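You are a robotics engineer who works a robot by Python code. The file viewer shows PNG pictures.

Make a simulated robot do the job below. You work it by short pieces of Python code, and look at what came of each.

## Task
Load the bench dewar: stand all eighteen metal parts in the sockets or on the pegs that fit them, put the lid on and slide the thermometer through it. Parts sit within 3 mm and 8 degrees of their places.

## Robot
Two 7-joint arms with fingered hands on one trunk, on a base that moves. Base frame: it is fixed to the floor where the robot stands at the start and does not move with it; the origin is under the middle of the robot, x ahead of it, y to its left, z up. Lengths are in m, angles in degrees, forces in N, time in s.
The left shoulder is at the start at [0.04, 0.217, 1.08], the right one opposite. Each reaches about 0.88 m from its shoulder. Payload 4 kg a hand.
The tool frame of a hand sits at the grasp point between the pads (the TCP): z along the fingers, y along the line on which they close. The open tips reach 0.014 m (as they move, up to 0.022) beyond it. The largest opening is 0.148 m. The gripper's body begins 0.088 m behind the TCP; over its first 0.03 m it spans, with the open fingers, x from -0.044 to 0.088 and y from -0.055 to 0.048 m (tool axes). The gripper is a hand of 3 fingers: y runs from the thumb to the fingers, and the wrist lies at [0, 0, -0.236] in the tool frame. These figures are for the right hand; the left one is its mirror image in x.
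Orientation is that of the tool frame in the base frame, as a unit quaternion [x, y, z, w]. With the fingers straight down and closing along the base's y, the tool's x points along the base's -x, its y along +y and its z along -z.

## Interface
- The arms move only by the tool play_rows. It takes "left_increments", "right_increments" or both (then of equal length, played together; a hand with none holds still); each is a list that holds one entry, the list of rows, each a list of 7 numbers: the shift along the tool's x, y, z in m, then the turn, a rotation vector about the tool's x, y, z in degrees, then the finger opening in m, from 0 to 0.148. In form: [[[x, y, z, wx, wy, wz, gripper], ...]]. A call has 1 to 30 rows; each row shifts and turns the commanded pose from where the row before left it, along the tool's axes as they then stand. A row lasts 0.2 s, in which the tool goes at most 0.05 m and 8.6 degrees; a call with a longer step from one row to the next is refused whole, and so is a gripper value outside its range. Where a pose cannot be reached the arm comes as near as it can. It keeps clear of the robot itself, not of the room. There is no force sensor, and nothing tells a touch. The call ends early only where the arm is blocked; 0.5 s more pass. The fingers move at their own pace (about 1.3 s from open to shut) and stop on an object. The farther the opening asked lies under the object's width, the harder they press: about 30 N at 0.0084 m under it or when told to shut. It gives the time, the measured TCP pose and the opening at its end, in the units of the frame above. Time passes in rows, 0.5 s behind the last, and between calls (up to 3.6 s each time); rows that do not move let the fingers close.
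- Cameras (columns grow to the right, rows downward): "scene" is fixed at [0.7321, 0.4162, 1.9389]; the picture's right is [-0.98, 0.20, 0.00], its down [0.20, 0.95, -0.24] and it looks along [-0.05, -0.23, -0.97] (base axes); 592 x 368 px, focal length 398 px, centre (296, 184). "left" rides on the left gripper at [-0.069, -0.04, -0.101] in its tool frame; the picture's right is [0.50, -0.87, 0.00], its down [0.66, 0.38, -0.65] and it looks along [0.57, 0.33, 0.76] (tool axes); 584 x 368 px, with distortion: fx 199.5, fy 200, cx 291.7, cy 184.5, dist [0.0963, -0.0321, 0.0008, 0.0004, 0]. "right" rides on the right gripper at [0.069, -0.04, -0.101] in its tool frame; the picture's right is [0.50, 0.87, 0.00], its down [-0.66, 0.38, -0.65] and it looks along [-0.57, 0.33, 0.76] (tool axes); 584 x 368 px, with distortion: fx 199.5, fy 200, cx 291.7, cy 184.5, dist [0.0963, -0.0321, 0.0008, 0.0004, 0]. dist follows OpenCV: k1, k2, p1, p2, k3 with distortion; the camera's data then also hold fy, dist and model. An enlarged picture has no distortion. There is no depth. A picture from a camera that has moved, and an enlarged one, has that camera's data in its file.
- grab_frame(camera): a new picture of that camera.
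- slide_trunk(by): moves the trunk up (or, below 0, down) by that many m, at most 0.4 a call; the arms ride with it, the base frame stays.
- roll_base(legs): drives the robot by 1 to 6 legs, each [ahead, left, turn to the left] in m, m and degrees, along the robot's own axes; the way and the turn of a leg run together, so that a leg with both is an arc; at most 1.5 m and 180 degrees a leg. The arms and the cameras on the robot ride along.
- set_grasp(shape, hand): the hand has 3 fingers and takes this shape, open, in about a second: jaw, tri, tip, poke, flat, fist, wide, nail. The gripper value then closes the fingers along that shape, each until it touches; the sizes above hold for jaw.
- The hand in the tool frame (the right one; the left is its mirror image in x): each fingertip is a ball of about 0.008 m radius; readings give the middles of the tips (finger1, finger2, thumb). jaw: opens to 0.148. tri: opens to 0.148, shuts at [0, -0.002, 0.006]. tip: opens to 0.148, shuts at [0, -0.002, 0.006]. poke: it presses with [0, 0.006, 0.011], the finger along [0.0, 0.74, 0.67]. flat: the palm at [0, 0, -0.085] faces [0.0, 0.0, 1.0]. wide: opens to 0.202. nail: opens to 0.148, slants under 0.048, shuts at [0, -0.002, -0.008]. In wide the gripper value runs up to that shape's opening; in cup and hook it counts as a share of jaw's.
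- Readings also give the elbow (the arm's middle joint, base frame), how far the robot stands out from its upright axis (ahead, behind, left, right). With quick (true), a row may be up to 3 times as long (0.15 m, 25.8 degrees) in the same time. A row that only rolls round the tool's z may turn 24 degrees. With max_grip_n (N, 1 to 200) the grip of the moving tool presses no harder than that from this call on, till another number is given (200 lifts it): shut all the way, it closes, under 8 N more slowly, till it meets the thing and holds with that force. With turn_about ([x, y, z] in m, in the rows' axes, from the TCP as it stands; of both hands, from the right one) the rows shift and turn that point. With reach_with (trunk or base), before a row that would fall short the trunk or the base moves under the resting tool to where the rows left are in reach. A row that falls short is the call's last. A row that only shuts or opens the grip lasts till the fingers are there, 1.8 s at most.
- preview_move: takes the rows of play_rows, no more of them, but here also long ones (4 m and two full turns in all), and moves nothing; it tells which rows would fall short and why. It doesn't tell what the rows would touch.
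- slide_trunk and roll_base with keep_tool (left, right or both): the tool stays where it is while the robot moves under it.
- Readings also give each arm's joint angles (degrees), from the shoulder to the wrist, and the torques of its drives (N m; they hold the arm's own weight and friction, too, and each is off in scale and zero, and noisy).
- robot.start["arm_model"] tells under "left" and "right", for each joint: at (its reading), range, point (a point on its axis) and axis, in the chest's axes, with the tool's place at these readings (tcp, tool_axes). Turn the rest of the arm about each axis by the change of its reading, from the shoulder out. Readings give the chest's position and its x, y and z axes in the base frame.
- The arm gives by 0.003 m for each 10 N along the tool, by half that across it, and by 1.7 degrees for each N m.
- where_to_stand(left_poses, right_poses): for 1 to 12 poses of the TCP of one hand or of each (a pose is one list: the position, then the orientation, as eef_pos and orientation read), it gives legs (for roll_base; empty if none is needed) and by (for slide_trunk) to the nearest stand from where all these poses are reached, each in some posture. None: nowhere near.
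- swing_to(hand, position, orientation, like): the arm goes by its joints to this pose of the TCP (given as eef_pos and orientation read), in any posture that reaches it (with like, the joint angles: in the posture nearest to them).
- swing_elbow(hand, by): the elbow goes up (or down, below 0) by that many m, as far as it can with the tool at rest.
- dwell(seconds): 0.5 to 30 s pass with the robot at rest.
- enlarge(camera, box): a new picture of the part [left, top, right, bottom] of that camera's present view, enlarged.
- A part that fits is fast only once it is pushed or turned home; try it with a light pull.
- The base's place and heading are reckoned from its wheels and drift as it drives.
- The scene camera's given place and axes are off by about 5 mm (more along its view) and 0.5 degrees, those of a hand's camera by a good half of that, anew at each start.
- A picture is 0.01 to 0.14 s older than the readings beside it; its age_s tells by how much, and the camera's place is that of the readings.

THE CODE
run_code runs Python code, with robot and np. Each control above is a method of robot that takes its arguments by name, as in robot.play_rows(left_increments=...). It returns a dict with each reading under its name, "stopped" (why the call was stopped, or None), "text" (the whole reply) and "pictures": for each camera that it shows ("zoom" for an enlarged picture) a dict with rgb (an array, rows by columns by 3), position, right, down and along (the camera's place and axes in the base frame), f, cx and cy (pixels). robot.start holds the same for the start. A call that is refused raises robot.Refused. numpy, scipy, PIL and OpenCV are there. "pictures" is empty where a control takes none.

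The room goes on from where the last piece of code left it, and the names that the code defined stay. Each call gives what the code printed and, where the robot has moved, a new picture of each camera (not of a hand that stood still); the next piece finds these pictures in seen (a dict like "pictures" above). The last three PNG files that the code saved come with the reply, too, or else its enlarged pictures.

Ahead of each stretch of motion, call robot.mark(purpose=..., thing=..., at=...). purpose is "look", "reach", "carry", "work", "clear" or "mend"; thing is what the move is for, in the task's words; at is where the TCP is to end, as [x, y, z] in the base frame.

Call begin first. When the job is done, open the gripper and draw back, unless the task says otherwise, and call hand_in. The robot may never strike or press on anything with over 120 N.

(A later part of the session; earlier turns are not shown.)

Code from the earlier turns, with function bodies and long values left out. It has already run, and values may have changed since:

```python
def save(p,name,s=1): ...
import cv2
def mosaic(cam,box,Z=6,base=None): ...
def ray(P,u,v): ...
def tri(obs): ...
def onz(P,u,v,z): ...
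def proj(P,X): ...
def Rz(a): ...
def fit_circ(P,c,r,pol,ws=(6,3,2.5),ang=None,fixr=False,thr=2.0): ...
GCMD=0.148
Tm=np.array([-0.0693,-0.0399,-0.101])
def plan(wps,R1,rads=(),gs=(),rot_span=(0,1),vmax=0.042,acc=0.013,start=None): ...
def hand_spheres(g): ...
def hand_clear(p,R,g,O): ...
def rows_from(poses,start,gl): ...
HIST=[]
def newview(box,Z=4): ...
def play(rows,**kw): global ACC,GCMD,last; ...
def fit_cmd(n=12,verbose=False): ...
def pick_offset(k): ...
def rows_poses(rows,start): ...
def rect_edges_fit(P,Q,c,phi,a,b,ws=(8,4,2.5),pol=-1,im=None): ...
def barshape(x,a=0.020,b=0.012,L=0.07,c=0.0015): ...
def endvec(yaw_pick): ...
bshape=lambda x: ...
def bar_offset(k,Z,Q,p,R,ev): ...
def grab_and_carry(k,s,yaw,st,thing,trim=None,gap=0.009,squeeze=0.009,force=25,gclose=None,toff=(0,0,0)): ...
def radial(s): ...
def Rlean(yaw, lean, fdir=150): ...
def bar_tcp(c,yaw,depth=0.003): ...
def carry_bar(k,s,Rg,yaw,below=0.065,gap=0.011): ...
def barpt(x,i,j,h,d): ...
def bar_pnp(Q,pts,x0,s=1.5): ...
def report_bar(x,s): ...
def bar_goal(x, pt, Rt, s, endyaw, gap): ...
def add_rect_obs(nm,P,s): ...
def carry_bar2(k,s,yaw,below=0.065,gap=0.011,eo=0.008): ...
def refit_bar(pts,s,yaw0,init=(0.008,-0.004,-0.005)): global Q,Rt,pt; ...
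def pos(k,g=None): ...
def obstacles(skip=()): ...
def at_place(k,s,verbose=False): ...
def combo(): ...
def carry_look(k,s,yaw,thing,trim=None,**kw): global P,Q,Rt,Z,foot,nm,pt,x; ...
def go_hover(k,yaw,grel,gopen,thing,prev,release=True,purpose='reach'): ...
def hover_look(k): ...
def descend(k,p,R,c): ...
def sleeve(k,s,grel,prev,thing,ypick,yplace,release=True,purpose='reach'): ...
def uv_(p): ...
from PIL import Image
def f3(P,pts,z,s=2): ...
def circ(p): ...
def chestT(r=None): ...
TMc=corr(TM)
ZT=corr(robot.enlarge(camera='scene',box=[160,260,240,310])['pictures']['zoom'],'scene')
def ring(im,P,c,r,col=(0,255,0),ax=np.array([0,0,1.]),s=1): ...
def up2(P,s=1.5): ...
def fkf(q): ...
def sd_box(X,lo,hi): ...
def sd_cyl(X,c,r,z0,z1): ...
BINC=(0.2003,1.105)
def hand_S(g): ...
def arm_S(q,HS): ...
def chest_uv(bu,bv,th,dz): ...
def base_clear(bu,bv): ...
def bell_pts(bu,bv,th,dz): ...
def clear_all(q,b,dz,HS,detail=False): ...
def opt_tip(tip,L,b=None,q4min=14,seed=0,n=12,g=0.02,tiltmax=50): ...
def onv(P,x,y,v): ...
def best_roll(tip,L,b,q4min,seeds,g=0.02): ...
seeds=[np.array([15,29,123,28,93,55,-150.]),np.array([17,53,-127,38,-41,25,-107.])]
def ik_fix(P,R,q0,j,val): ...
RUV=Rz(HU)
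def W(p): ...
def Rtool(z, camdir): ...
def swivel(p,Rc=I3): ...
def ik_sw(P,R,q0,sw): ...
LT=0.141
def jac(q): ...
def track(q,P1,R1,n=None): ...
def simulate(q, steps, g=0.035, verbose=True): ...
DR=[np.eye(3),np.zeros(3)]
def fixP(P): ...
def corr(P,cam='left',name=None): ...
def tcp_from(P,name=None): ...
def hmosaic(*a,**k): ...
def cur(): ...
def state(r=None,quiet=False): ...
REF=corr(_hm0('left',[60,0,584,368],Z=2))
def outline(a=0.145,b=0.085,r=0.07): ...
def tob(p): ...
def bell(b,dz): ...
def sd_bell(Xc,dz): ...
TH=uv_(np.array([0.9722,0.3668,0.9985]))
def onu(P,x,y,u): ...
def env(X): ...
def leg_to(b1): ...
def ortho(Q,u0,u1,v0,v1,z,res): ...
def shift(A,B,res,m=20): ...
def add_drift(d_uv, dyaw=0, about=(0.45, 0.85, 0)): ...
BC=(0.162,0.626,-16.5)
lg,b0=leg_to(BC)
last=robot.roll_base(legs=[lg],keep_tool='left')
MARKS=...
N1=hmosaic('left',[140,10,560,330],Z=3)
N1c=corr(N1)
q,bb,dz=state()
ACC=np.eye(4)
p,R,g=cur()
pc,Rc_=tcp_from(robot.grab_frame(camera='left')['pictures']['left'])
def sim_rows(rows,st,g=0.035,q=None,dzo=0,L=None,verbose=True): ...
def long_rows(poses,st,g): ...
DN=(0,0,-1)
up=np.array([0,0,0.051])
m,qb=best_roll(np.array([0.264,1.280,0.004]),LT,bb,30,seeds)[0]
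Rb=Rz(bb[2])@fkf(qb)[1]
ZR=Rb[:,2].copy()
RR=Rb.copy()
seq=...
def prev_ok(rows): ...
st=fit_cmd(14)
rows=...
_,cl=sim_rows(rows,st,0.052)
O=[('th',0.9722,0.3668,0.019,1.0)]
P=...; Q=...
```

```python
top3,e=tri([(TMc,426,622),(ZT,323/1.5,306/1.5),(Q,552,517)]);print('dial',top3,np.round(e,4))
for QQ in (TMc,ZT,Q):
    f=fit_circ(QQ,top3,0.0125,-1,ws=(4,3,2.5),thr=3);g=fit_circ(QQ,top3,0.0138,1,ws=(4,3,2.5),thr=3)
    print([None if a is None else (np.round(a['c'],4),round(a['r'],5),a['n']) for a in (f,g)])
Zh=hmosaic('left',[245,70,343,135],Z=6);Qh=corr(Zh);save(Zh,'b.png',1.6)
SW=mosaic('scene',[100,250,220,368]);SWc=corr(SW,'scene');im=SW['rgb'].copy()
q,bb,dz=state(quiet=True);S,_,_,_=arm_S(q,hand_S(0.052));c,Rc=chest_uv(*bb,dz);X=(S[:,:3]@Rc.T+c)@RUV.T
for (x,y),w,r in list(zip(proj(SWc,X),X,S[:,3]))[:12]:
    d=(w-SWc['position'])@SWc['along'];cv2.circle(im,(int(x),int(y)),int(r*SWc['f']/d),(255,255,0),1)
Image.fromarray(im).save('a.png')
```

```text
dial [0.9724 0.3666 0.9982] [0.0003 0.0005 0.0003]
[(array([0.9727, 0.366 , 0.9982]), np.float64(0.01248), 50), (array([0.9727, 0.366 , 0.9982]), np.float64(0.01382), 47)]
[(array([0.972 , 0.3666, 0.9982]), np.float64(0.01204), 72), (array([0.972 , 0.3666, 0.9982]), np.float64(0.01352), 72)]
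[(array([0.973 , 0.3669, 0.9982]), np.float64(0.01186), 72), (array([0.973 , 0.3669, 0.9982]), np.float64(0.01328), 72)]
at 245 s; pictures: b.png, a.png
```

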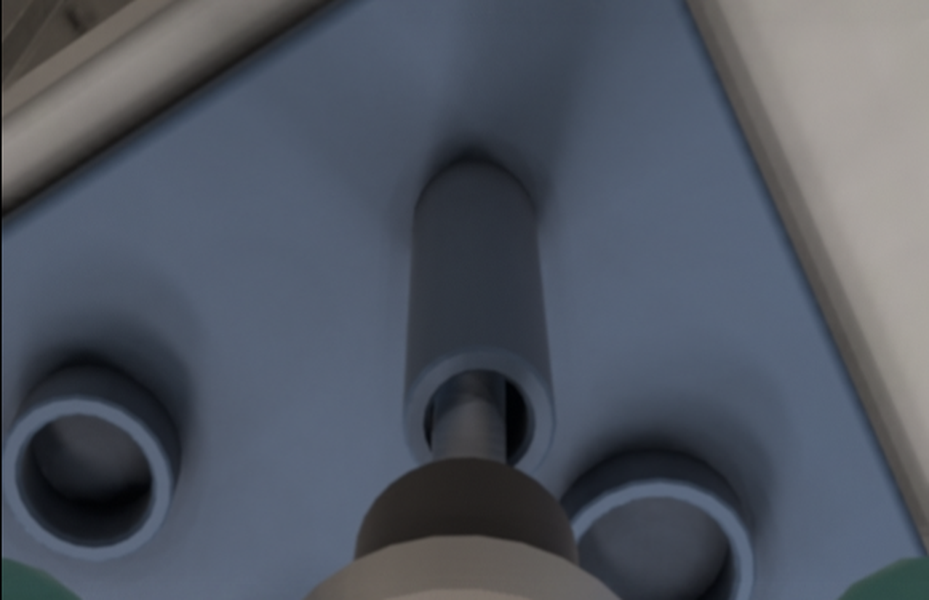

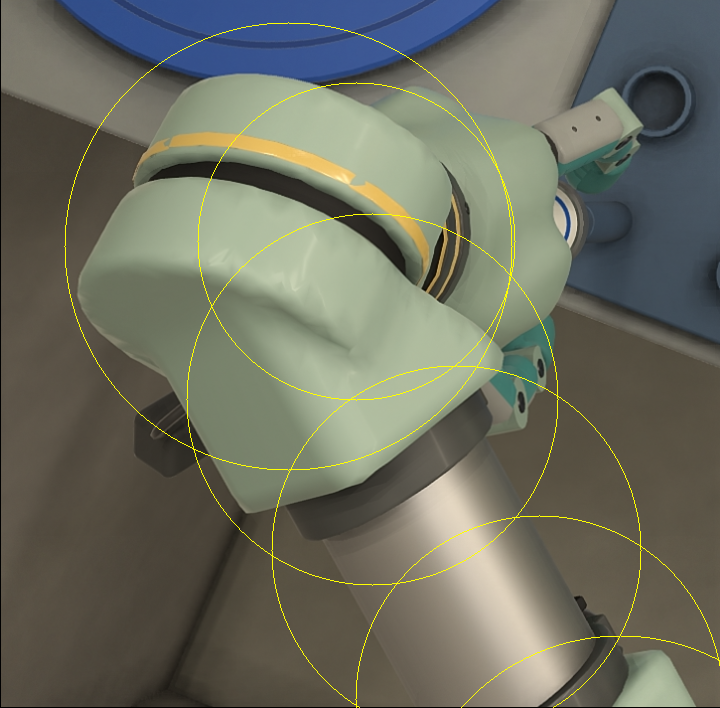

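```python
pt,Rt=tcp_from(P);st=fit_cmd(14);print(pt,st[0])
T=np.array([0.9728,0.3666,0.9963]);p=(pt+st[0])/2;d=T-p
poses=[(p+np.r_[d[:2]*a,d[2]*b],st[1]) for a,b in [(0.6,0.12),(1,0.38),(1,0.68),(1,0.9),(1,1)]]
play(rows_from(poses,(p,st[1]),[GCMD]*5))
Zd=hmosaic('left',[220,60,365,235],Z=5);Qd=corr(Zd);pz,Rz_=tcp_from(Zd)
def dial_ray(Q,c0):
    f=fit_circ(Q,c0,0.0120,-1,ws=(8,4,2.5),thr=3);g=fit_circ(Q,f['c'],0.0135,1,ws=(4,3,2.5),thr=3);c=(f['c']+g['c'])/2;r=(f['r']+g['r'])/2
    o=np.array(Q['position']);return c,r,o+(c-o)*0.01278/r,(f['n'],g['n'])
c,r,cs,n=dial_ray(Qd,top3);print(c,r,n,'by size',cs,'in tool',np.round(Rz_.T@(cs-pz)*1000,1),'by model z',np.round(Rz_.T@(c-pz)*1000,1))
c1,r1,cs1,_=dial_ray(Q,top3);print('tri',tri([(Q,*proj(Q,c1)[0]),(Qd,*proj(Qd,c)[0])]))
save(Zd,'a.png')
```

```text
[0.974  0.3677 1.0288] [0.9735 0.3671 1.029 ]
t 246.5 cam [0.9705 0.3677 0.9974] eef [0.9719 0.3666 0.9978] yaw 58.4 tilt [0.06 0.09] g 0.0521 q [-18.2, 139.6, 43.1, 87.3, -89.6, 129.3, 0.4] stop None
[0.9713 0.3671 0.9982] 0.012554227238785283 (72, 72) by size [0.97   0.3664 0.9964] in tool [ 1.4 -0.2  1. ] by model z [ 0.1 -0.9 -0.8]
tri (array([0.9768, 0.3696, 1.0054]), [np.float64(0.0005486832305392158), np.float64(0.0005486832305390887)])
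at 247 s; pictures: scene, left, a.png
```

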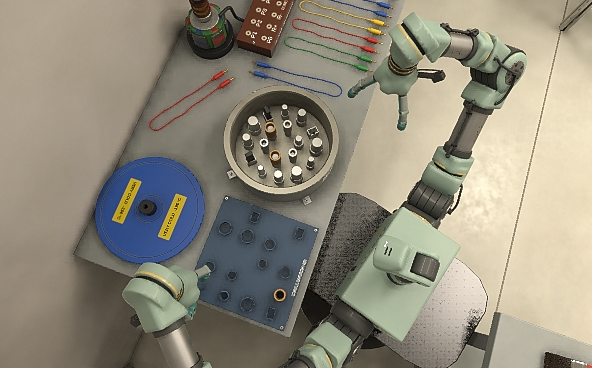

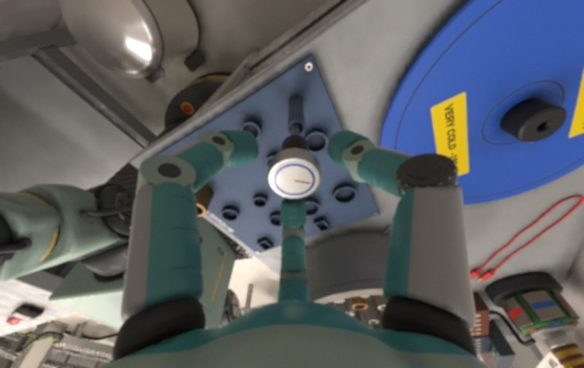

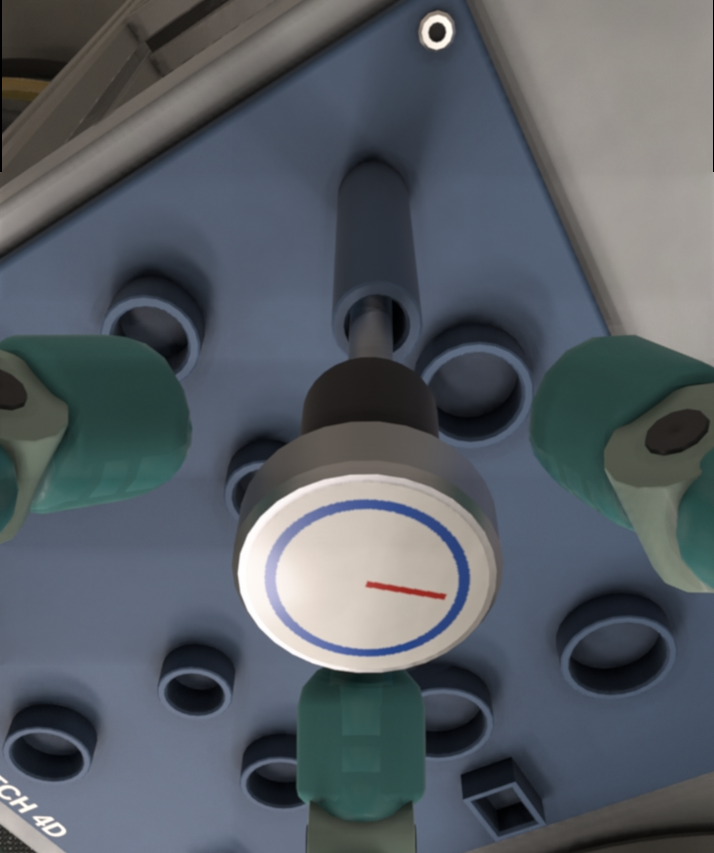

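```python
play([[0,0,0.0015,0,0,0,GCMD],[0,0,0,0,0,0,0.026]],max_grip_n=28)
print(last['left_fingertips'])
Zd=hmosaic('left',[220,60,365,235],Z=5);Qd=corr(Zd);pz,Rz_=tcp_from(Zd)
c,r,cs,n=dial_ray(Qd,top3);print(c,r,n,'by size',cs,'in tool',np.round(Rz_.T@(cs-pz)*1000,1),'by model z',np.round(Rz_.T@(c-pz)*1000,1))
save(Zd,'a.png');PICK_TH=fit_cmd(14);print(PICK_TH[0])
```

```text
t 247.9 cam [0.9731 0.3672 0.9957] eef [0.9721 0.3677 0.9947] yaw 58.3 tilt [0.09 0.01] g 0.0307 q [-18.4, 139.4, 43.2, 87.7, -89.6, 128.9, 0.8] stop None
[[-0.0145, 0.0083, 0.0021], [0.012, 0.0072, 0.0016], [0.0, -0.0173, 0.0037]]
Traceback (most recent call last):
  File "code125", line 4, in <module>
    c,r,cs,n=dial_ray(Qd,top3);print(c,r,n,'by size',cs,'in tool',np.round(Rz_.T@(cs-pz)*1000,1),'by model z',np.round(Rz_.T@(c-pz)*1000,1))
             ~~~~~~~~^^^^^^^^^
  File "code124", line 7, in dial_ray
    f=fit_circ(Q,c0,0.0120,-1,ws=(8,4,2.5),thr=3);g=fit_circ(Q,f['c'],0.0135,1,ws=(4,3,2.5),thr=3);c=(f['c']+g['c'])/2;r=(f['r']+g['r'])/2
                                                                                                             ~^^^^^
TypeError: 'NoneType' object is not subscriptable
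at 248 s; pictures: scene, left, 2055_zoom.png, 2056_zoom.png, 2057_zoom.png
```

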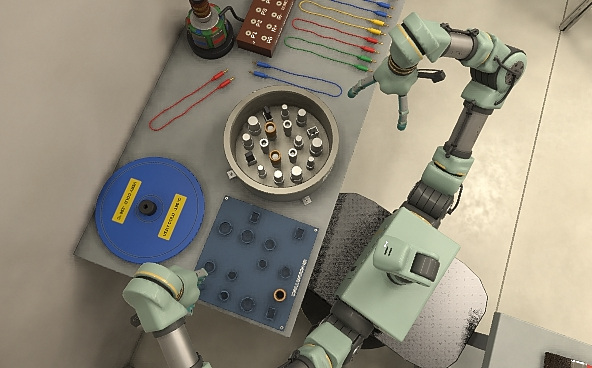

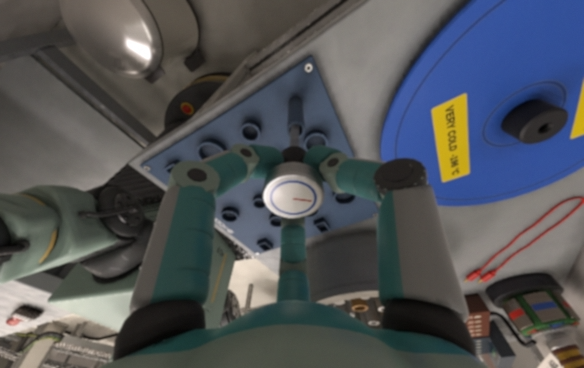

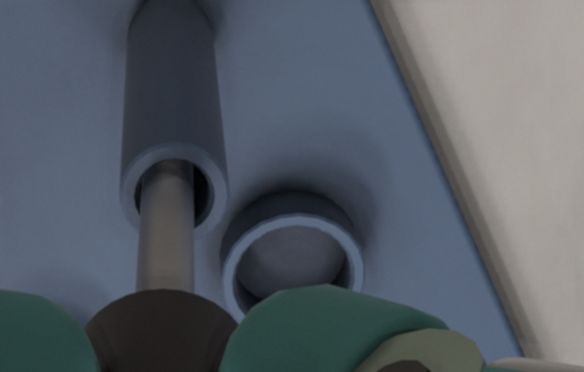

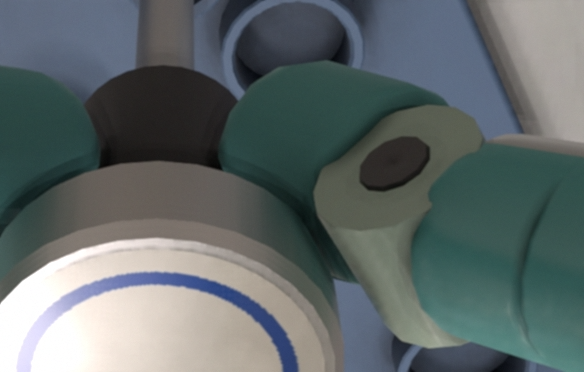

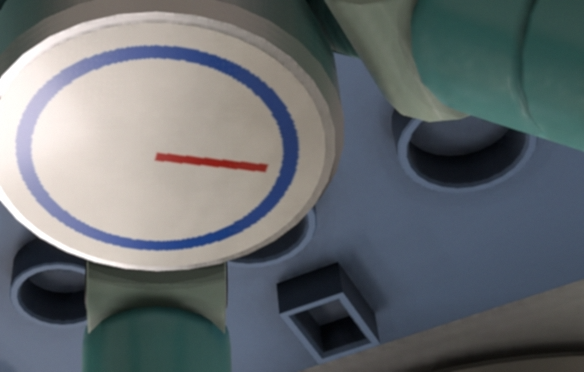

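```python
save(Zd,'a.png',1.3)
def to_tool(Q,p,R):
    T=dict(Q);T['position']=R.T@(np.array(Q['position'])-p)
    for k in ('right','down','along'): T[k]=R.T@np.array(Q[k])
    return T
Qt=to_tool(Qd,pz,Rz_)
o,d=ray(Qd,366,680)
im=Zd['rgb'].copy()
px=np.argwhere((Zd['rgb'][...,0].astype(int)-Zd['rgb'][...,1]>60)&(Zd['rgb'][...,2]<110));print(px.min(0),px.max(0))
y,x=px[px[:,1].argmin()];print(x,y)
o,d=ray(Qt,x,y+1);t=-(o[:2]@d[:2])/(d[:2]@d[:2]);ct=o+d*t;print('dial on tool axis',ct)
c,r,cs,n=dial_ray(Qd,pz+Rz_@ct);print(r,n,'in tool by size',np.round(Rz_.T@(cs-pz)*1000,1),np.round(Rz_.T@(c-pz)*1000,1))
PICK_TH=fit_cmd(14);print(PICK_TH[0])
```

```text
[673 360] [686 451]
360 675
dial on tool axis [-0.      0.0001 -0.0177]
0.013121241549496239 (72, 72) in tool by size [ -2.2  -1.2 -19.8] [ -0.3  -0.2 -17.7]
[0.9722 0.3668 0.9954]
at 248 s; pictures: a.png
```

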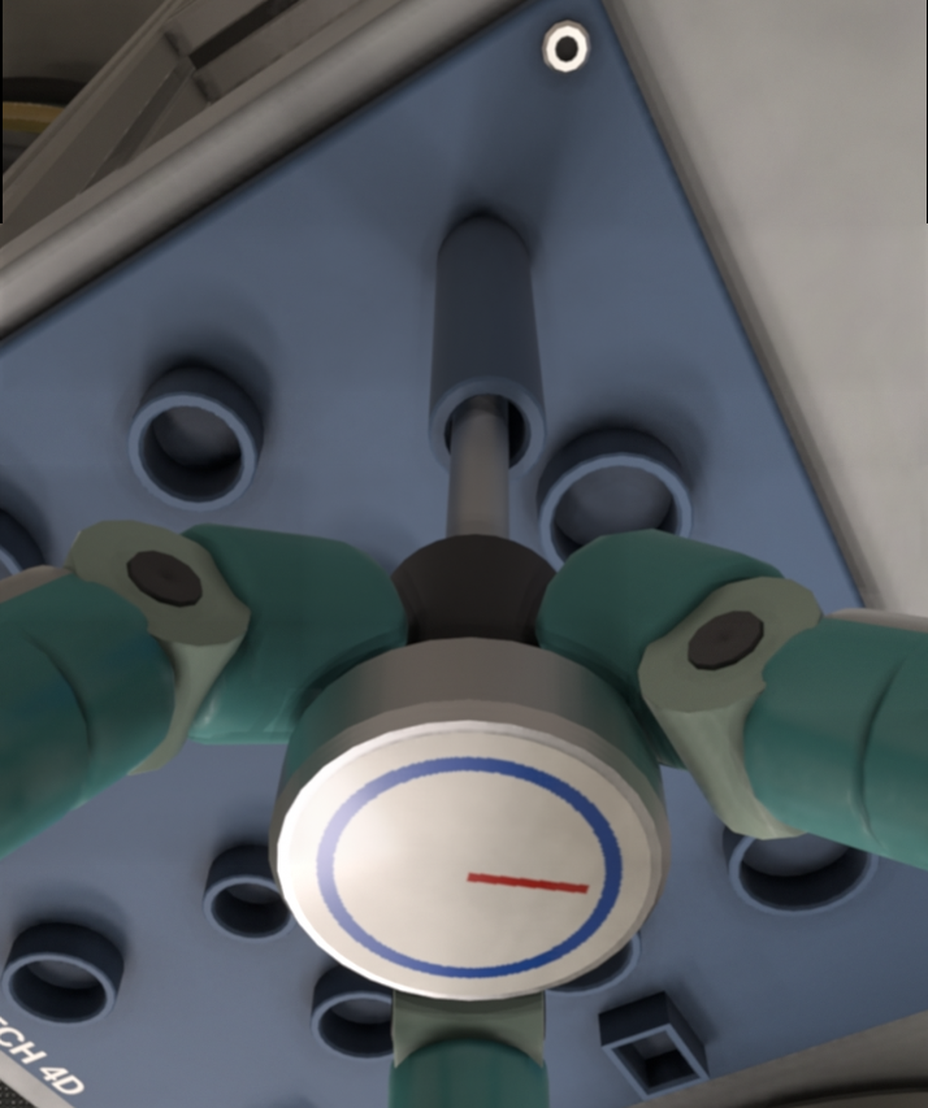

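```python
hb2=onz(Qd,484/1.3,262/1.3,0.8555);o,d=ray(Qd,487/1.3,430/1.3);t=((hb2-o)[:2]@d[:2])/(d[:2]@d[:2]);HOLD=o+d*t;print('holder',hb2,HOLD,tri([(Qd,487/1.3,430/1.3),(Qh,478/1.6,421/1.6),(TMc,232/1.5,449/1.5)]))
LT=0.125
def hand_S(g):
    S=[s for s in hand_spheres(g)[:-2]][::2]
    for a in (-90,30,150):
        d=np.array([np.cos(np.radians(a)),np.sin(np.radians(a)),0]);S+= [np.r_[d*0.032+[0,0,-0.102],0.022]]
    S+=[[0,0,-0.12,0.042],[0,0,-0.16,0.042],np.r_[Tm+[0,0,-0.008],0.028],np.r_[Tm*[0.6,0.6,1]+[0,0,-0.015],0.025]]
    return np.array(S)
q,bb,dz=state();TIP0=np.array([0.263,1.277,0.005])
for q4 in (22,26,30):
    m,qb=best_roll(TIP0,LT,bb,q4,seeds,g=0.03)[0];Rb=Rz(bb[2])@fkf(qb)[1];print(q4,round(m,4),np.round(qb),Rb[:,2],np.degrees(np.arctan2(*(Rb@[-0.069,-0.04,0])[1::-1])),clear_all(qb,bb,-0.25,hand_S(0.03),True))
    if q4==26: ZR=Rb[:,2].copy();RR=Rb.copy()
def sim_path(q,steps,g=0.03):
    HS=hand_S(g);worst={};log=[]
    for p,R,dzz in steps:
        c,Rc=chest_uv(*bb,dzz);o=track(q,Rc.T@(np.array(p)-c),Rc.T@R)
        for qq,e in o[::2]+o[-1:]:
            for k,v in clear_all(qq,bb,dzz,HS,True).items(): worst[k]=min(worst.get(k,1),v[0])
        q=o[-1][0];log.append((np.round(q).astype(int).tolist(),round(swivel(fkf(q)[2])),round(max(e for _,e in o),3)))
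    return q,worst,log
for (u,v) in [(0.47,1.17),(0.52,1.17),(0.56,1.17),(0.50,1.21),(0.44,1.20)]:
  for zt in ((0,0,-1),(-0.25,0.15,-1),(0.2,0.1,-1)):
    steps=[((TH[0],TH[1],1.062),Rtool(DN,60),dz),((0.58,0.98,1.05),Rtool(DN,45),dz),((u+0.02,v-0.03,0.95),Rtool(DN,20),dz),((u,v,0.78),Rtool(zt,-5),dz),((u,v,0.6),Rtool(zt,-15),dz),((u,v,0.42),Rtool(zt,-15),dz),((0.46,1.18,0.3),Rtool((-0.1,0.05,-1),-15),dz),((0.46,1.18,0.25),Rtool((-0.1,0.05,-1),-15),-0.25),((0.39,1.22,0.18),Rtool((-0.28,0.15,-0.93),-15),-0.25),(TIP0-ZR*LT,RR,-0.25)]
    qq,w,log=sim_path(q,steps);print((u,v),zt,w,log[4:7],log[-1])
```

```text
holder [0.9761 0.3652 0.8555] [0.9759 0.3655 0.9248] (array([0.9769, 0.3663, 0.9264]), [np.float64(0.0004550042846510083), np.float64(0.0004530261319349705), np.float64(0.0008301371668558157)])
base [  0.1651   0.6246 -16.5011] chest [0.1644 0.6255 0.88  ] travel [-0.051, 0.454] q [-18.4 139.4  43.2  87.7 -89.6 128.9   0.8] sw 67 stop None
  tcp [0.6325 0.8249 0.9947] elbow [0.433 1.007 1.148] {'top': (0.05, 0)} {'pedal': 0.027, 'leg': 0.035, 't2': 0.038}
22 0.026 [  11.   33.  139.   22.   85.   49. -144.] [-0.3695  0.2032 -0.9068] -10.352995884722723 {'bin': (0.026, 11), 'top': (0.048, 0), 'rail': (0.066, 1), 'leg': (0.062, 1), 'wall': (0.035, 52)}
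26 0.0234 [  13.   32.  139.   26.   87.   48. -152.] [-0.3609  0.2092 -0.9089] -14.848655361353865 {'bin': (0.023, 60), 'top': (0.048, 0), 'rail': (0.064, 1), 'leg': (0.06, 1), 'wall': (0.038, 52)}
30 0.02 [  14.   30.  135.   30.   93.   48. -150.] [-0.3531  0.2218 -0.9089] -9.799229936882009 {'bin': (0.02, 60), 'top': (0.048, 0), 'rail': (0.063, 1), 'leg': (0.059, 1), 'wall': (0.038, 52)}
(0.47, 1.17) (0, 0, -1) {'top': 0.017, 'wall': 0.038, 'rail': 0.056, 'leg': 0.056, 'bin': 0.023} [([86, 121, -98, 114, -121, 95, -95], 81, np.float64(0.0)), ([106, 113, -143, 100, -122, 64, -81], 64, np.float64(0.0)), ([58, 76, -142, 78, -75, 16, -71], 8, np.float64(0.005))] ([7, 49, -111, 26, -44, 33, -112], -14, np.float64(0.0))
(0.47, 1.17) (-0.25, 0.15, -1) {'top': 0.023, 'wall': 0.038, 'rail': 0.061, 'leg': 0.061, 'bin': 0.023} [([63, 111, -85, 112, -123, 100, -87], 69, np.float64(0.0)), ([62, 94, -115, 97, -116, 63, -66], 44, np.float64(0.0)), ([45, 79, -124, 78, -85, 21, -68], 15, np.float64(0.0))] ([6, 50, -104, 26, -52, 34, -110], -8, np.float64(0.0))
(0.47, 1.17) (0.2, 0.1, -1) {'top': 0.048, 'wall': 0.035, 'bin': 0.014, 'tab': 0.063} [([96, 130, -102, 123, -132, 91, -91], 89, np.float64(0.0)), ([117, 129, -141, 108, -144, 69, -83], 81, np.float64(0.0)), ([153, 141, -146, 79, -163, 96, -118], 115, np.float64(0.024))] ([169, 145, -146, 27, -163, 64, -125], 118, np.float64(0.039))
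(0.52, 1.17) (0, 0, -1) {'top': 0.018, 'wall': 0.038, 'rail': 0.057, 'leg': 0.057, 'bin': 0.023} [([75, 113, -91, 107, -115, 88, -91], 75, np.float64(0.0)), ([80, 98, -130, 93, -104, 47, -75], 47, np.float64(0.0)), ([56, 77, -140, 78, -77, 17, -70], 10, np.float64(0.0))] ([7, 49, -110, 26, -45, 33, -112], -13, np.float64(0.0))
(0.52, 1.17) (-0.25, 0.15, -1) {'top': 0.032, 'wall': 0.038, 'rail': 0.069, 'leg': 0.069, 'bin': 0.023} [([48, 105, -71, 104, -120, 99, -87], 67, np.float64(0.0)), ([42, 88, -90, 89, -114, 68, -73], 49, np.float64(0.0)), ([25, 80, -99, 78, -93, 27, -68], 22, np.float64(0.0))] ([2, 50, -90, 26, -67, 36, -107], 3, np.float64(0.0))
(0.52, 1.17) (0.2, 0.1, -1) {'top': 0.018, 'wall': 0.038, 'rail': 0.057, 'leg': 0.057, 'bin': 0.023} [([87, 120, -99, 117, -127, 83, -83], 81, np.float64(0.0)), ([104, 110, -145, 103, -133, 50, -62], 60, np.float64(0.0)), ([57, 77, -140, 78, -76, 17, -71], 9, np.float64(0.001))] ([7, 49, -110, 26, -45, 33, -112], -13, np.float64(0.0))
(0.56, 1.17) (0, 0, -1) {'top': 0.024, 'wall': 0.038, 'rail': 0.062, 'leg': 0.062, 'bin': 0.023} [([64, 107, -82, 101, -110, 85, -90], 72, np.float64(0.0)), ([60, 92, -109, 87, -97, 47, -78], 46, np.float64(0.0)), ([43, 79, -121, 78, -86, 22, -68], 16, np.float64(0.0))] ([5, 50, -102, 26, -54, 34, -109], -7, np.float64(0.0))
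(0.56, 1.17) (-0.25, 0.15, -1) {'top': 0.038, 'bin': 0.023, 'rail': 0.079, 'leg': 0.079, 'wall': 0.038} [([33, 100, -54, 96, -120, 102, -90], 69, np.float64(0.0)), ([26, 83, -66, 81, -118, 77, -80], 59, np.float64(0.0)), ([5, 80, -73, 78, -99, 32, -69], 28, np.float64(0.0))] ([-2, 50, -72, 26, -85, 40, -105], 18, np.float64(0.0))
(0.56, 1.17) (0.2, 0.1, -1) {'top': 0.018, 'wall': 0.038, 'rail': 0.057, 'leg': 0.057, 'bin': 0.023} [([77, 113, -93, 112, -122, 77, -79], 76, np.float64(0.0)), ([81, 97, -132, 98, -124, 38, -51], 47, np.float64(0.0)), ([56, 77, -139, 78, -77, 17, -70], 10, np.float64(0.0))] ([7, 50, -110, 26, -45, 33, -111], -13, np.float64(0.0))
(0.5, 1.21) (0, 0, -1) {'top': 0.017, 'wall': 0.038, 'rail': 0.056, 'leg': 0.056, 'bin': 0.023} [([81, 116, -95, 101, -115, 91, -101], 77, np.float64(0.0)), ([96, 103, -141, 88, -103, 53, -88], 52, np.float64(0.0)), ([60, 76, -145, 78, -73, 15, -72], 7, np.float64(0.0))] ([7, 49, -112, 26, -43, 32, -112], -15, np.float64(0.0))
(0.5, 1.21) (-0.25, 0.15, -1) {'top': 0.026, 'wall': 0.038, 'rail': 0.064, 'leg': 0.064, 'bin': 0.023} [([56, 108, -79, 100, -120, 98, -94], 67, np.float64(0.0)), ([53, 91, -105, 85, -108, 63, -79], 44, np.float64(0.0)), ([37, 80, -113, 78, -89, 24, -68], 18, np.float64(0.0))] ([4, 50, -99, 26, -58, 35, -108], -4, np.float64(0.0))
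(0.5, 1.21) (0.2, 0.1, -1) {'top': 0.048, 'wall': 0.035, 'bin': 0.014, 'tab': 0.063} [([93, 124, -101, 112, -126, 86, -95], 85, np.float64(0.0)), ([114, 121, -142, 97, -132, 60, -84], 74, np.float64(0.0)), ([153, 141, -146, 79, -163, 96, -118], 115, np.float64(0.024))] ([169, 145, -146, 27, -163, 64, -125], 118, np.float64(0.039))
(0.44, 1.2) (0, 0, -1) {'top': 0.048, 'wall': 0.035, 'bin': 0.014, 'tab': 0.063} [([91, 126, -99, 111, -124, 99, -104], 85, np.float64(0.0)), ([113, 123, -139, 97, -129, 75, -96], 76, np.float64(0.0)), ([153, 141, -146, 79, -163, 96, -118], 115, np.float64(0.024))] ([169, 145, -146, 27, -163, 64, -125], 118, np.float64(0.039))
(0.44, 1.2) (-0.25, 0.15, -1) {'top': 0.018, 'wall': 0.038, 'rail': 0.057, 'leg': 0.057, 'bin': 0.023} [([71, 116, -92, 111, -126, 102, -94], 70, np.float64(0.0)), ([81, 99, -133, 96, -118, 63, -72], 45, np.float64(0.0)), ([57, 77, -140, 78, -77, 17, -71], 9, np.float64(0.0))] ([7, 49, -110, 26, -45, 33, -112], -13, np.float64(0.0))
(0.44, 1.2) (0.2, 0.1, -1) {'top': 0.048, 'wall': 0.035, 'bin': 0.014, 'tab': 0.063} [([100, 135, -101, 120, -133, 95, -102], 93, np.float64(0.0)), ([120, 138, -134, 105, -144, 75, -99], 90, np.float64(0.0)), ([153, 141, -146, 79, -163, 96, -118], 115, np.float64(0.024))] ([169, 145, -146, 27, -163, 64, -125], 118, np.float64(0.039))
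at 248 s; pictures: none, as the robot has not moved
```

```python
HOLD=np.array([0.976,0.3655,0.925])
q,bb,dz=state(quiet=True)
steps=[((TH[0],TH[1],1.062),Rtool(DN,60),dz),((0.60,0.98,1.05),Rtool(DN,45),dz),((0.57,1.14,0.93),Rtool((-0.15,0.1,-1),20),dz),((0.55,1.17,0.70),RR,dz),((0.54,1.18,0.52),RR,dz),((0.50,1.19,0.33),RR,dz),((0.50,1.19,0.28),RR,-0.25),((0.42,1.22,0.18),RR,-0.25),(TIP0-ZR*LT+[0,0,0.025],RR,-0.25),(TIP0-ZR*LT,RR,-0.25)]
qq,w,log=sim_path(q,steps);print(w);[print(l) for l in log]
st=fit_cmd(14);p0=st[0]
rows,tr=plan([p0+[0,0,0.085],W((0.59,1.02,1.06)),W((0.56,1.16,0.92)),W((0.55,1.17,0.70))],RUV@RR,rads=[(0.022,0.04),0.08,0.1],rot_span=(0.17,0.95),start=st,vmax=0.036,acc=0.008)
_,cl=sim_rows(rows,st,0.03,L=LT);print(len(rows),cl)
tips=np.array([p+R[:,2]*LT for p,R,_ in rows_poses(rows,st)]);i=np.argmax(np.linalg.norm(tips[:,:2]-tips[0,:2],axis=1)>0.0012);print('leaves axis at tip z',tips[i,2],'max z',tr[:,2].max())
print(np.round([uv_(t) for t in tips[::8]],3),prev_ok(rows))
```

```text
{'top': 0.036, 'rail': 0.078, 'leg': 0.078, 'wall': 0.038, 'bin': 0.019, 'tab': 0.079}
([-18, 146, 42, 72, -98, 146, -19], 64, np.float64(0.001))
([-1, 137, 19, 74, -106, 150, -57], 72, np.float64(0.0))
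([11, 126, -8, 80, -115, 140, -91], 72, np.float64(0.0))
([13, 107, -28, 96, -124, 123, -104], 69, np.float64(0.0))
([15, 92, -46, 90, -125, 100, -89], 64, np.float64(0.0))
([8, 71, -52, 69, -127, 79, -85], 59, np.float64(0.0))
([8, 71, -52, 69, -127, 79, -85], 59, np.float64(0.0))
([-1, 59, -50, 49, -122, 63, -90], 51, np.float64(0.0))
([-15, 55, -45, 43, -114, 48, -93], 36, np.float64(0.0))
([-8, 47, -44, 26, -111, 48, -106], 42, np.float64(0.0))
sim q [  13.  107.  -27.   96. -124.  123. -104.] sw 69 elbow [0.366 1.159 0.978] err 0.0010 {'top': (0.017, 69, 0), 'rail': (0.053, 69, 0), 'leg': (0.053, 69, 0)}
24 0.017
leaves axis at tip z 0.935007344142541 max z 1.0767462643489347
[[0.633 0.824 0.872]
 [0.633 0.824 0.896]
 [0.631 0.834 0.945]
 [0.614 0.901 0.947]
 [0.592 0.97  0.938]
 [0.57  1.036 0.913]
 [0.549 1.093 0.869]
 [0.532 1.141 0.816]
 [0.519 1.173 0.752]
 [0.511 1.187 0.685]
 [0.507 1.194 0.631]
 [0.505 1.196 0.598]] True
at 248 s; pictures: scene
```

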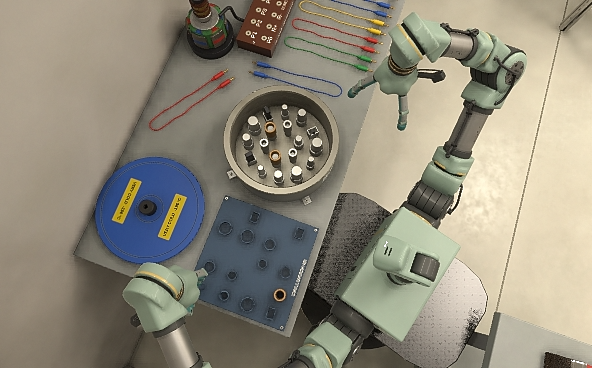

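```python
st=fit_cmd(14);p0=st[0]
r1,_=plan([p0+[0,0,0.069]],st[1],start=st,vmax=0.03,acc=0.008)
s1=(p0+[0,0,0.069],st[1])
r2,tr=plan([W((0.60,0.99,1.07)),W((0.56,1.16,0.92)),W((0.55,1.17,0.70))],RUV@RR,rads=[0.08,0.1],rot_span=(0.05,0.95),start=s1,vmax=0.036,acc=0.008)
rows=r1+r2;print(len(r1),len(r2));_,cl=sim_rows(rows,st,0.03)
if len(rows)<=30 and prev_ok(rows) and cl>0.03:
    robot.mark(purpose='mend',thing='take the thermometer down to the fallen bar',at=[float(a) for a in W((0.55,1.17,0.70))])
    play(rows);state();print(last['left_fingertips'])
    nm,P=newview([170,20,420,250],Z=4);save(P,'a.png')
```

```text
6 22
sim q [  13.  107.  -27.   96. -123.  123. -104.] sw 69 elbow [0.366 1.159 0.978] err 0.0003 {'top': (0.05, 0, 0)}
t 254.7 cam [1.0846 0.706  0.6998] eef [1.0839 0.7049 0.6989] yaw -18.2 tilt [-11.22  21.11] g 0.0288 q [13.4, 108.1, -28.5, 96.9, -121.6, 120.9, -102.6] stop None
base [  0.1651   0.6246 -16.5011] chest [0.1641 0.6288 0.8795] travel [-0.051, 0.454] q [  13.4  108.1  -28.5   96.9 -121.6  120.9 -102.6] sw 68 stop None
  tcp [0.5499 1.1704 0.6989] elbow [0.363 1.163 0.983] {'top': (0.051, 0)} {'pedal': 0.027, 'leg': 0.035, 't2': 0.038}
[[-0.0143, 0.0083, 0.003], [0.0138, 0.0063, 0.0029], [-0.0003, -0.0189, 0.0045]]
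at 255 s; pictures: scene, left, a.png
```

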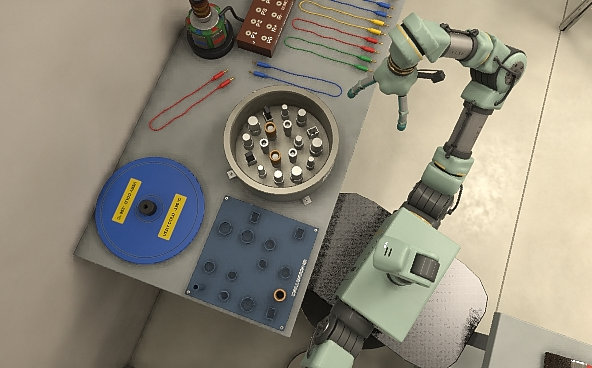

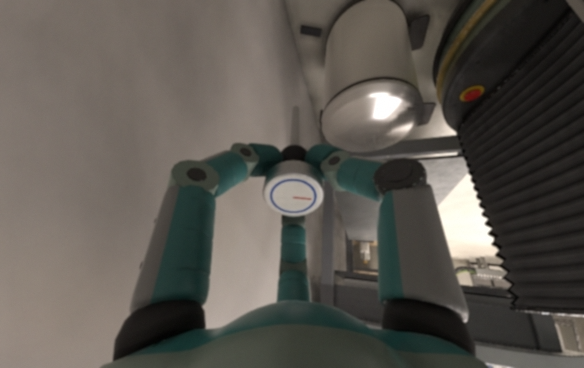

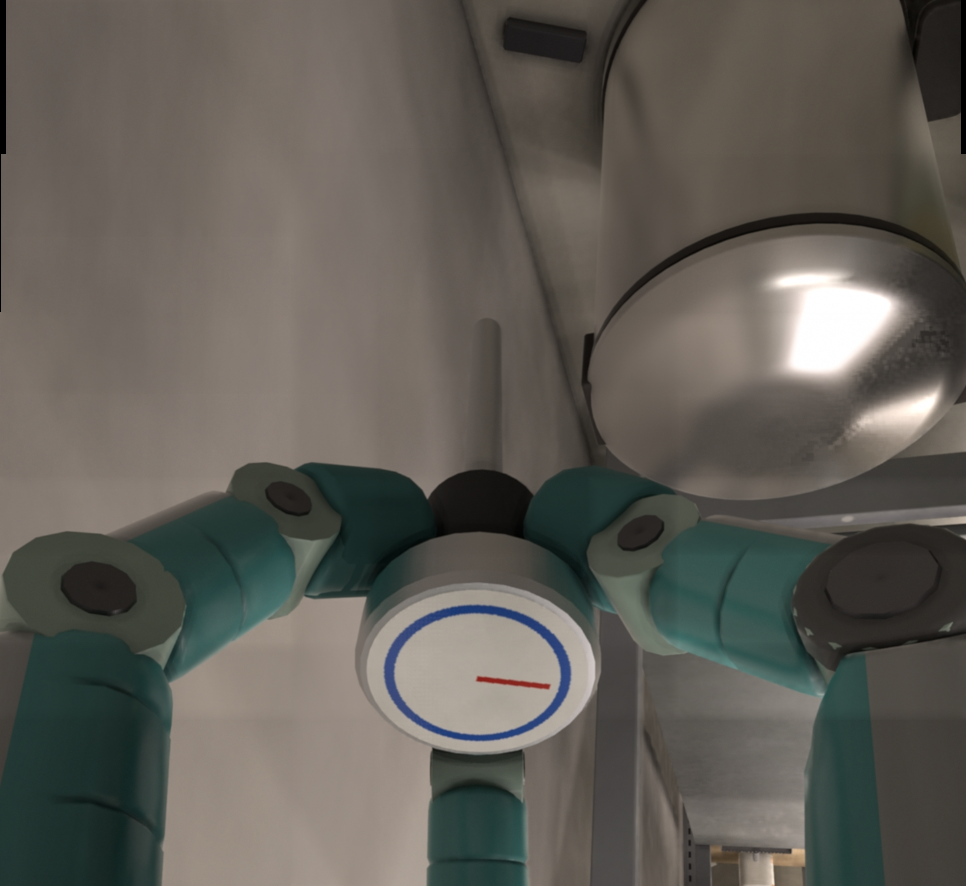

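```python
Q=corr(P);pz,Rz_=tcp_from(P);Qt=to_tool(Q,pz,Rz_)
def on_axis(Qt,x,y):
    o,d=ray(Qt,x,y);t=-(o[:2]@d[:2])/(d[:2]@d[:2]);return o+d*t
print('dial',on_axis(Qt,477,679),'tip',on_axis(Qt,488,329))
Zt=hmosaic('left',[245,85,343,147],Z=6);save(Zt,'b.png',2)
NB=hmosaic('left',[280,0,450,160],Z=6);NBc=corr(NB);im=NB['rgb'].copy()
for z,r in [(0,0.126),(0.33,0.128),(0.355,0.128),(0.395,0.085)]: ring(im,NBc,W((*BINC,z)),r)
for pp in [(0.2866,1.3006),(0.3039,1.2953),(0.2775,1.2305),(0.2594,1.2384)]:
    for z in (0,0.0118):
        x,y=proj(NBc,W((*pp,z)))[0];cv2.circle(im,(int(x),int(y)),2,(255,0,0),-1)
for u in np.linspace(0,0.4,20):
    x,y=proj(NBc,W((u,1.3276,0)))[0];cv2.circle(im,(int(x),int(y)),2,(255,255,0),-1)
Image.fromarray(im).save('a.png')
```

```text
dial [-0.      0.     -0.0162] tip [ 0.0016 -0.003   0.1256]
at 255 s; pictures: b.png, a.png
```

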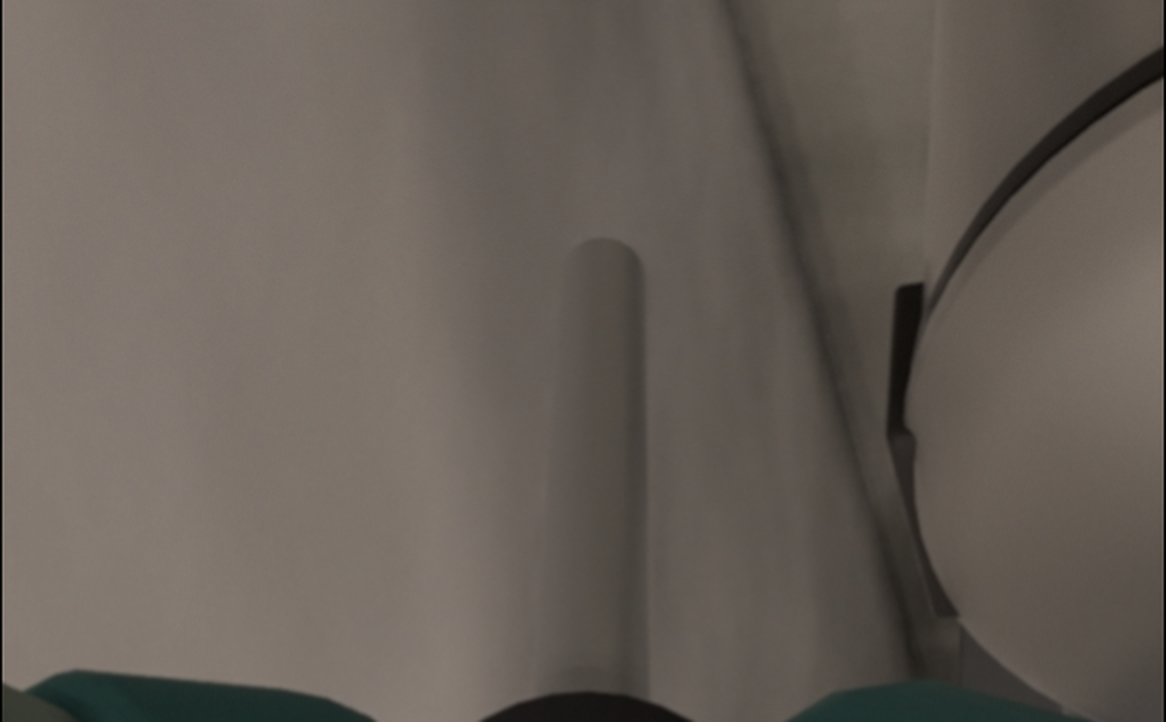

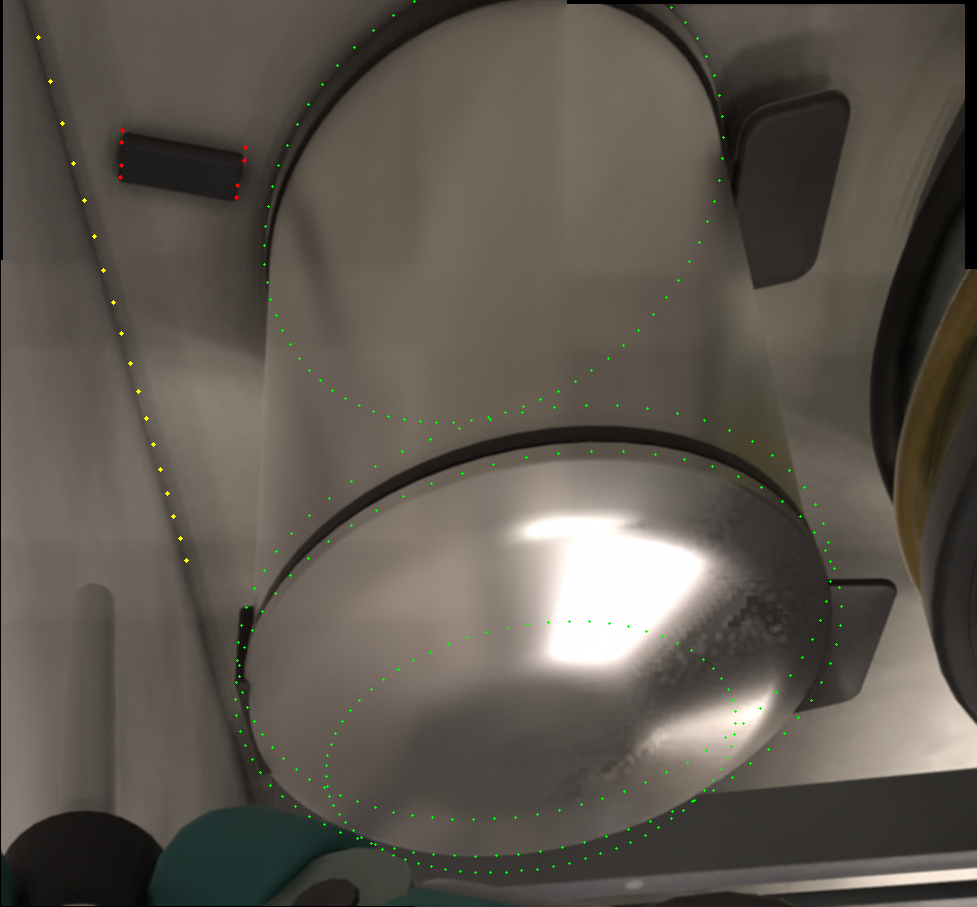

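```python
TIPT=np.array([0.0016,-0.003,0.126])
st=fit_cmd(14)
rows,tr=plan([W((0.54,1.18,0.52)),W((0.47,1.20,0.30))],RUV@RR,rads=[0.1],start=st,vmax=0.034,acc=0.008)
_,cl=sim_rows(rows,st,0.03,L=LT);print(len(rows),cl)
if prev_ok(rows) and cl>0.03:
    robot.mark(purpose='mend',thing='take the thermometer down to the fallen bar',at=[float(a) for a in W((0.47,1.20,0.25))])
    play(rows);q,bb,dz=state()
    print('after trunk',clear_all(q,bb,-0.25,hand_S(0.03),True),bell(bb,-0.25))
    if last['stopped'] is None and min(v[0] for v in clear_all(q,bb,-0.25,hand_S(0.03),True).values())>0.025:
        last=robot.slide_trunk(by=-0.05);state();print(last['stands out'])
        HIST.clear();ACC=np.eye(4)
        p,R,g=cur();pc,Rc_=tcp_from(robot.grab_frame(camera='left')['pictures']['left']);HIST.append((ACC.copy(),pc,Rc_,p,R))
```

```text
sim q [   3.   70.  -52.   67. -125.   73.  -83.] sw 54 elbow [0.381 1.137 0.733] err 0.0000 {'top': (0.04, 1, 15)}
17 0.04
t 259.4 cam [1.0342 0.772  0.3019] eef [1.0344 0.7724 0.3005] yaw -18.1 tilt [-11.3  21. ] g 0.0239 q [4.3, 70.9, -54.3, 68.0, -123.9, 71.4, -82.2] stop None
base [  0.1651   0.6246 -16.5011] chest [0.1638 0.6289 0.8785] travel [-0.051, 0.454] q [   4.3   70.9  -54.3   68.  -123.9   71.4  -82.2] sw 52 stop None
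  tcp [0.4722 1.2017 0.3005] elbow [0.385 1.141 0.74 ] {'top': (0.04, 1)} {'pedal': 0.027, 'leg': 0.035, 't2': 0.038}
after trunk {'top': (0.043, 1)} {'t2': 0.022, 'shelf': 0.019}
base [  0.1651   0.6246 -16.5011] chest [0.1642 0.6285 0.8313] travel [-0.001, 0.504] q [   5.5   70.9  -56.1   67.5 -123.1   70.8  -82.1] sw 52 stop None
  tcp [0.4732 1.2007 0.2531] elbow [0.387 1.14  0.69 ] {'top': (0.041, 1)} {'pedal': 0.027, 'leg': 0.035, 't2': 0.038}
[0.372, 0.276, 0.692, 0.558]
at 261 s; pictures: scene, right, left
```

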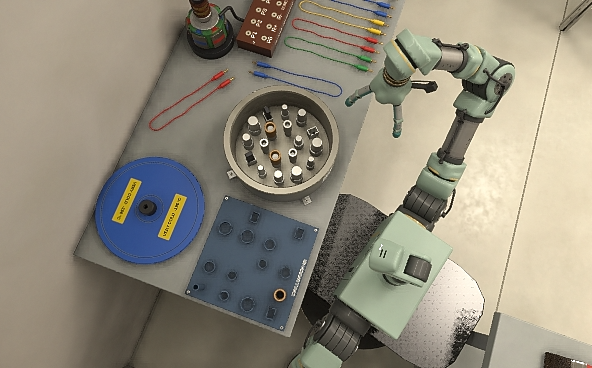

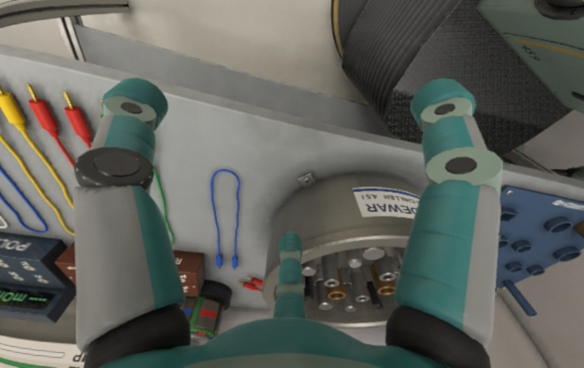

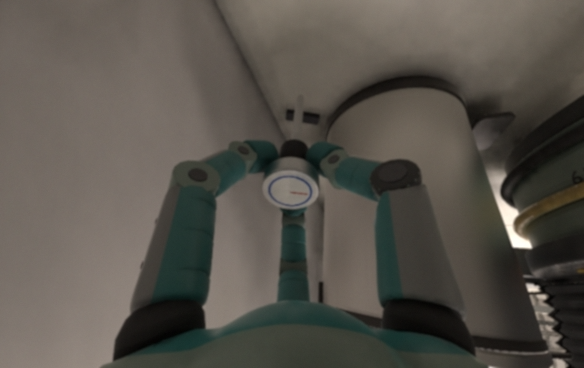

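```python
print(last['left_fingertips'],last['left_grip_width'])
nm,P=newview([215,70,370,225],Z=6);save(P,'a.png');Q=corr(P);pz,Rz_=tcp_from(P);Qt=to_tool(Q,pz,Rz_)
```

```text
[[-0.017, 0.0099, 0.0056], [0.0161, 0.0098, 0.0055], [-0.0005, -0.0197, 0.0057]] 0.0223
at 261 s; pictures: a.png
```

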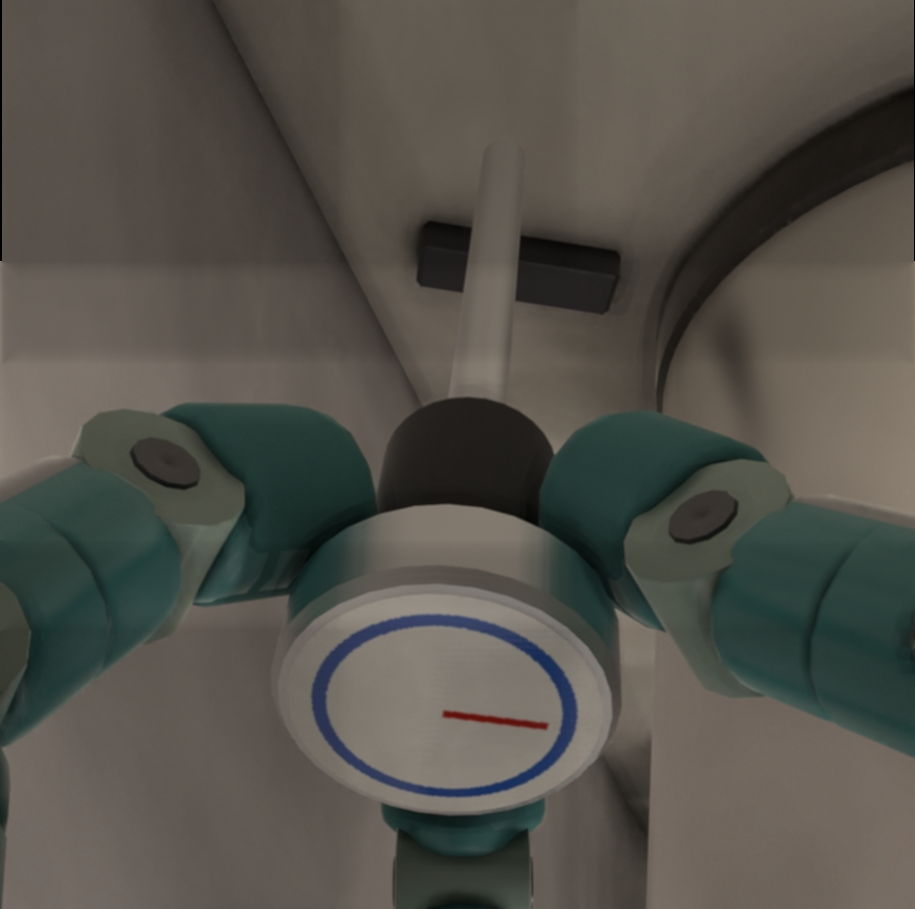

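```python
robot.mark(purpose='mend',thing='tighten the hold on the thermometer',at=[float(a) for a in last['left_eef_pos']])
play([[0,0,0,0,0,0,0.011]],max_grip_n=25);print(last['left_fingertips'])
nm,P=newview([215,70,370,225],Z=6);save(P,'a.png');Q=corr(P);pz,Rz_=tcp_from(P);Qt=to_tool(Q,pz,Rz_)
```

```text
t 261.3 cam [1.0345 0.7722 0.2539] eef [1.0347 0.771  0.2529] yaw -18.2 tilt [-11.23  21.  ] g 0.0226 q [5.5, 70.9, -56.1, 67.5, -123.1, 70.7, -82.1] stop None
[[-0.0145, 0.0098, 0.0049], [0.0122, 0.0075, 0.0038], [-0.0001, -0.0161, 0.0052]]
at 261 s; pictures: scene, a.png
```

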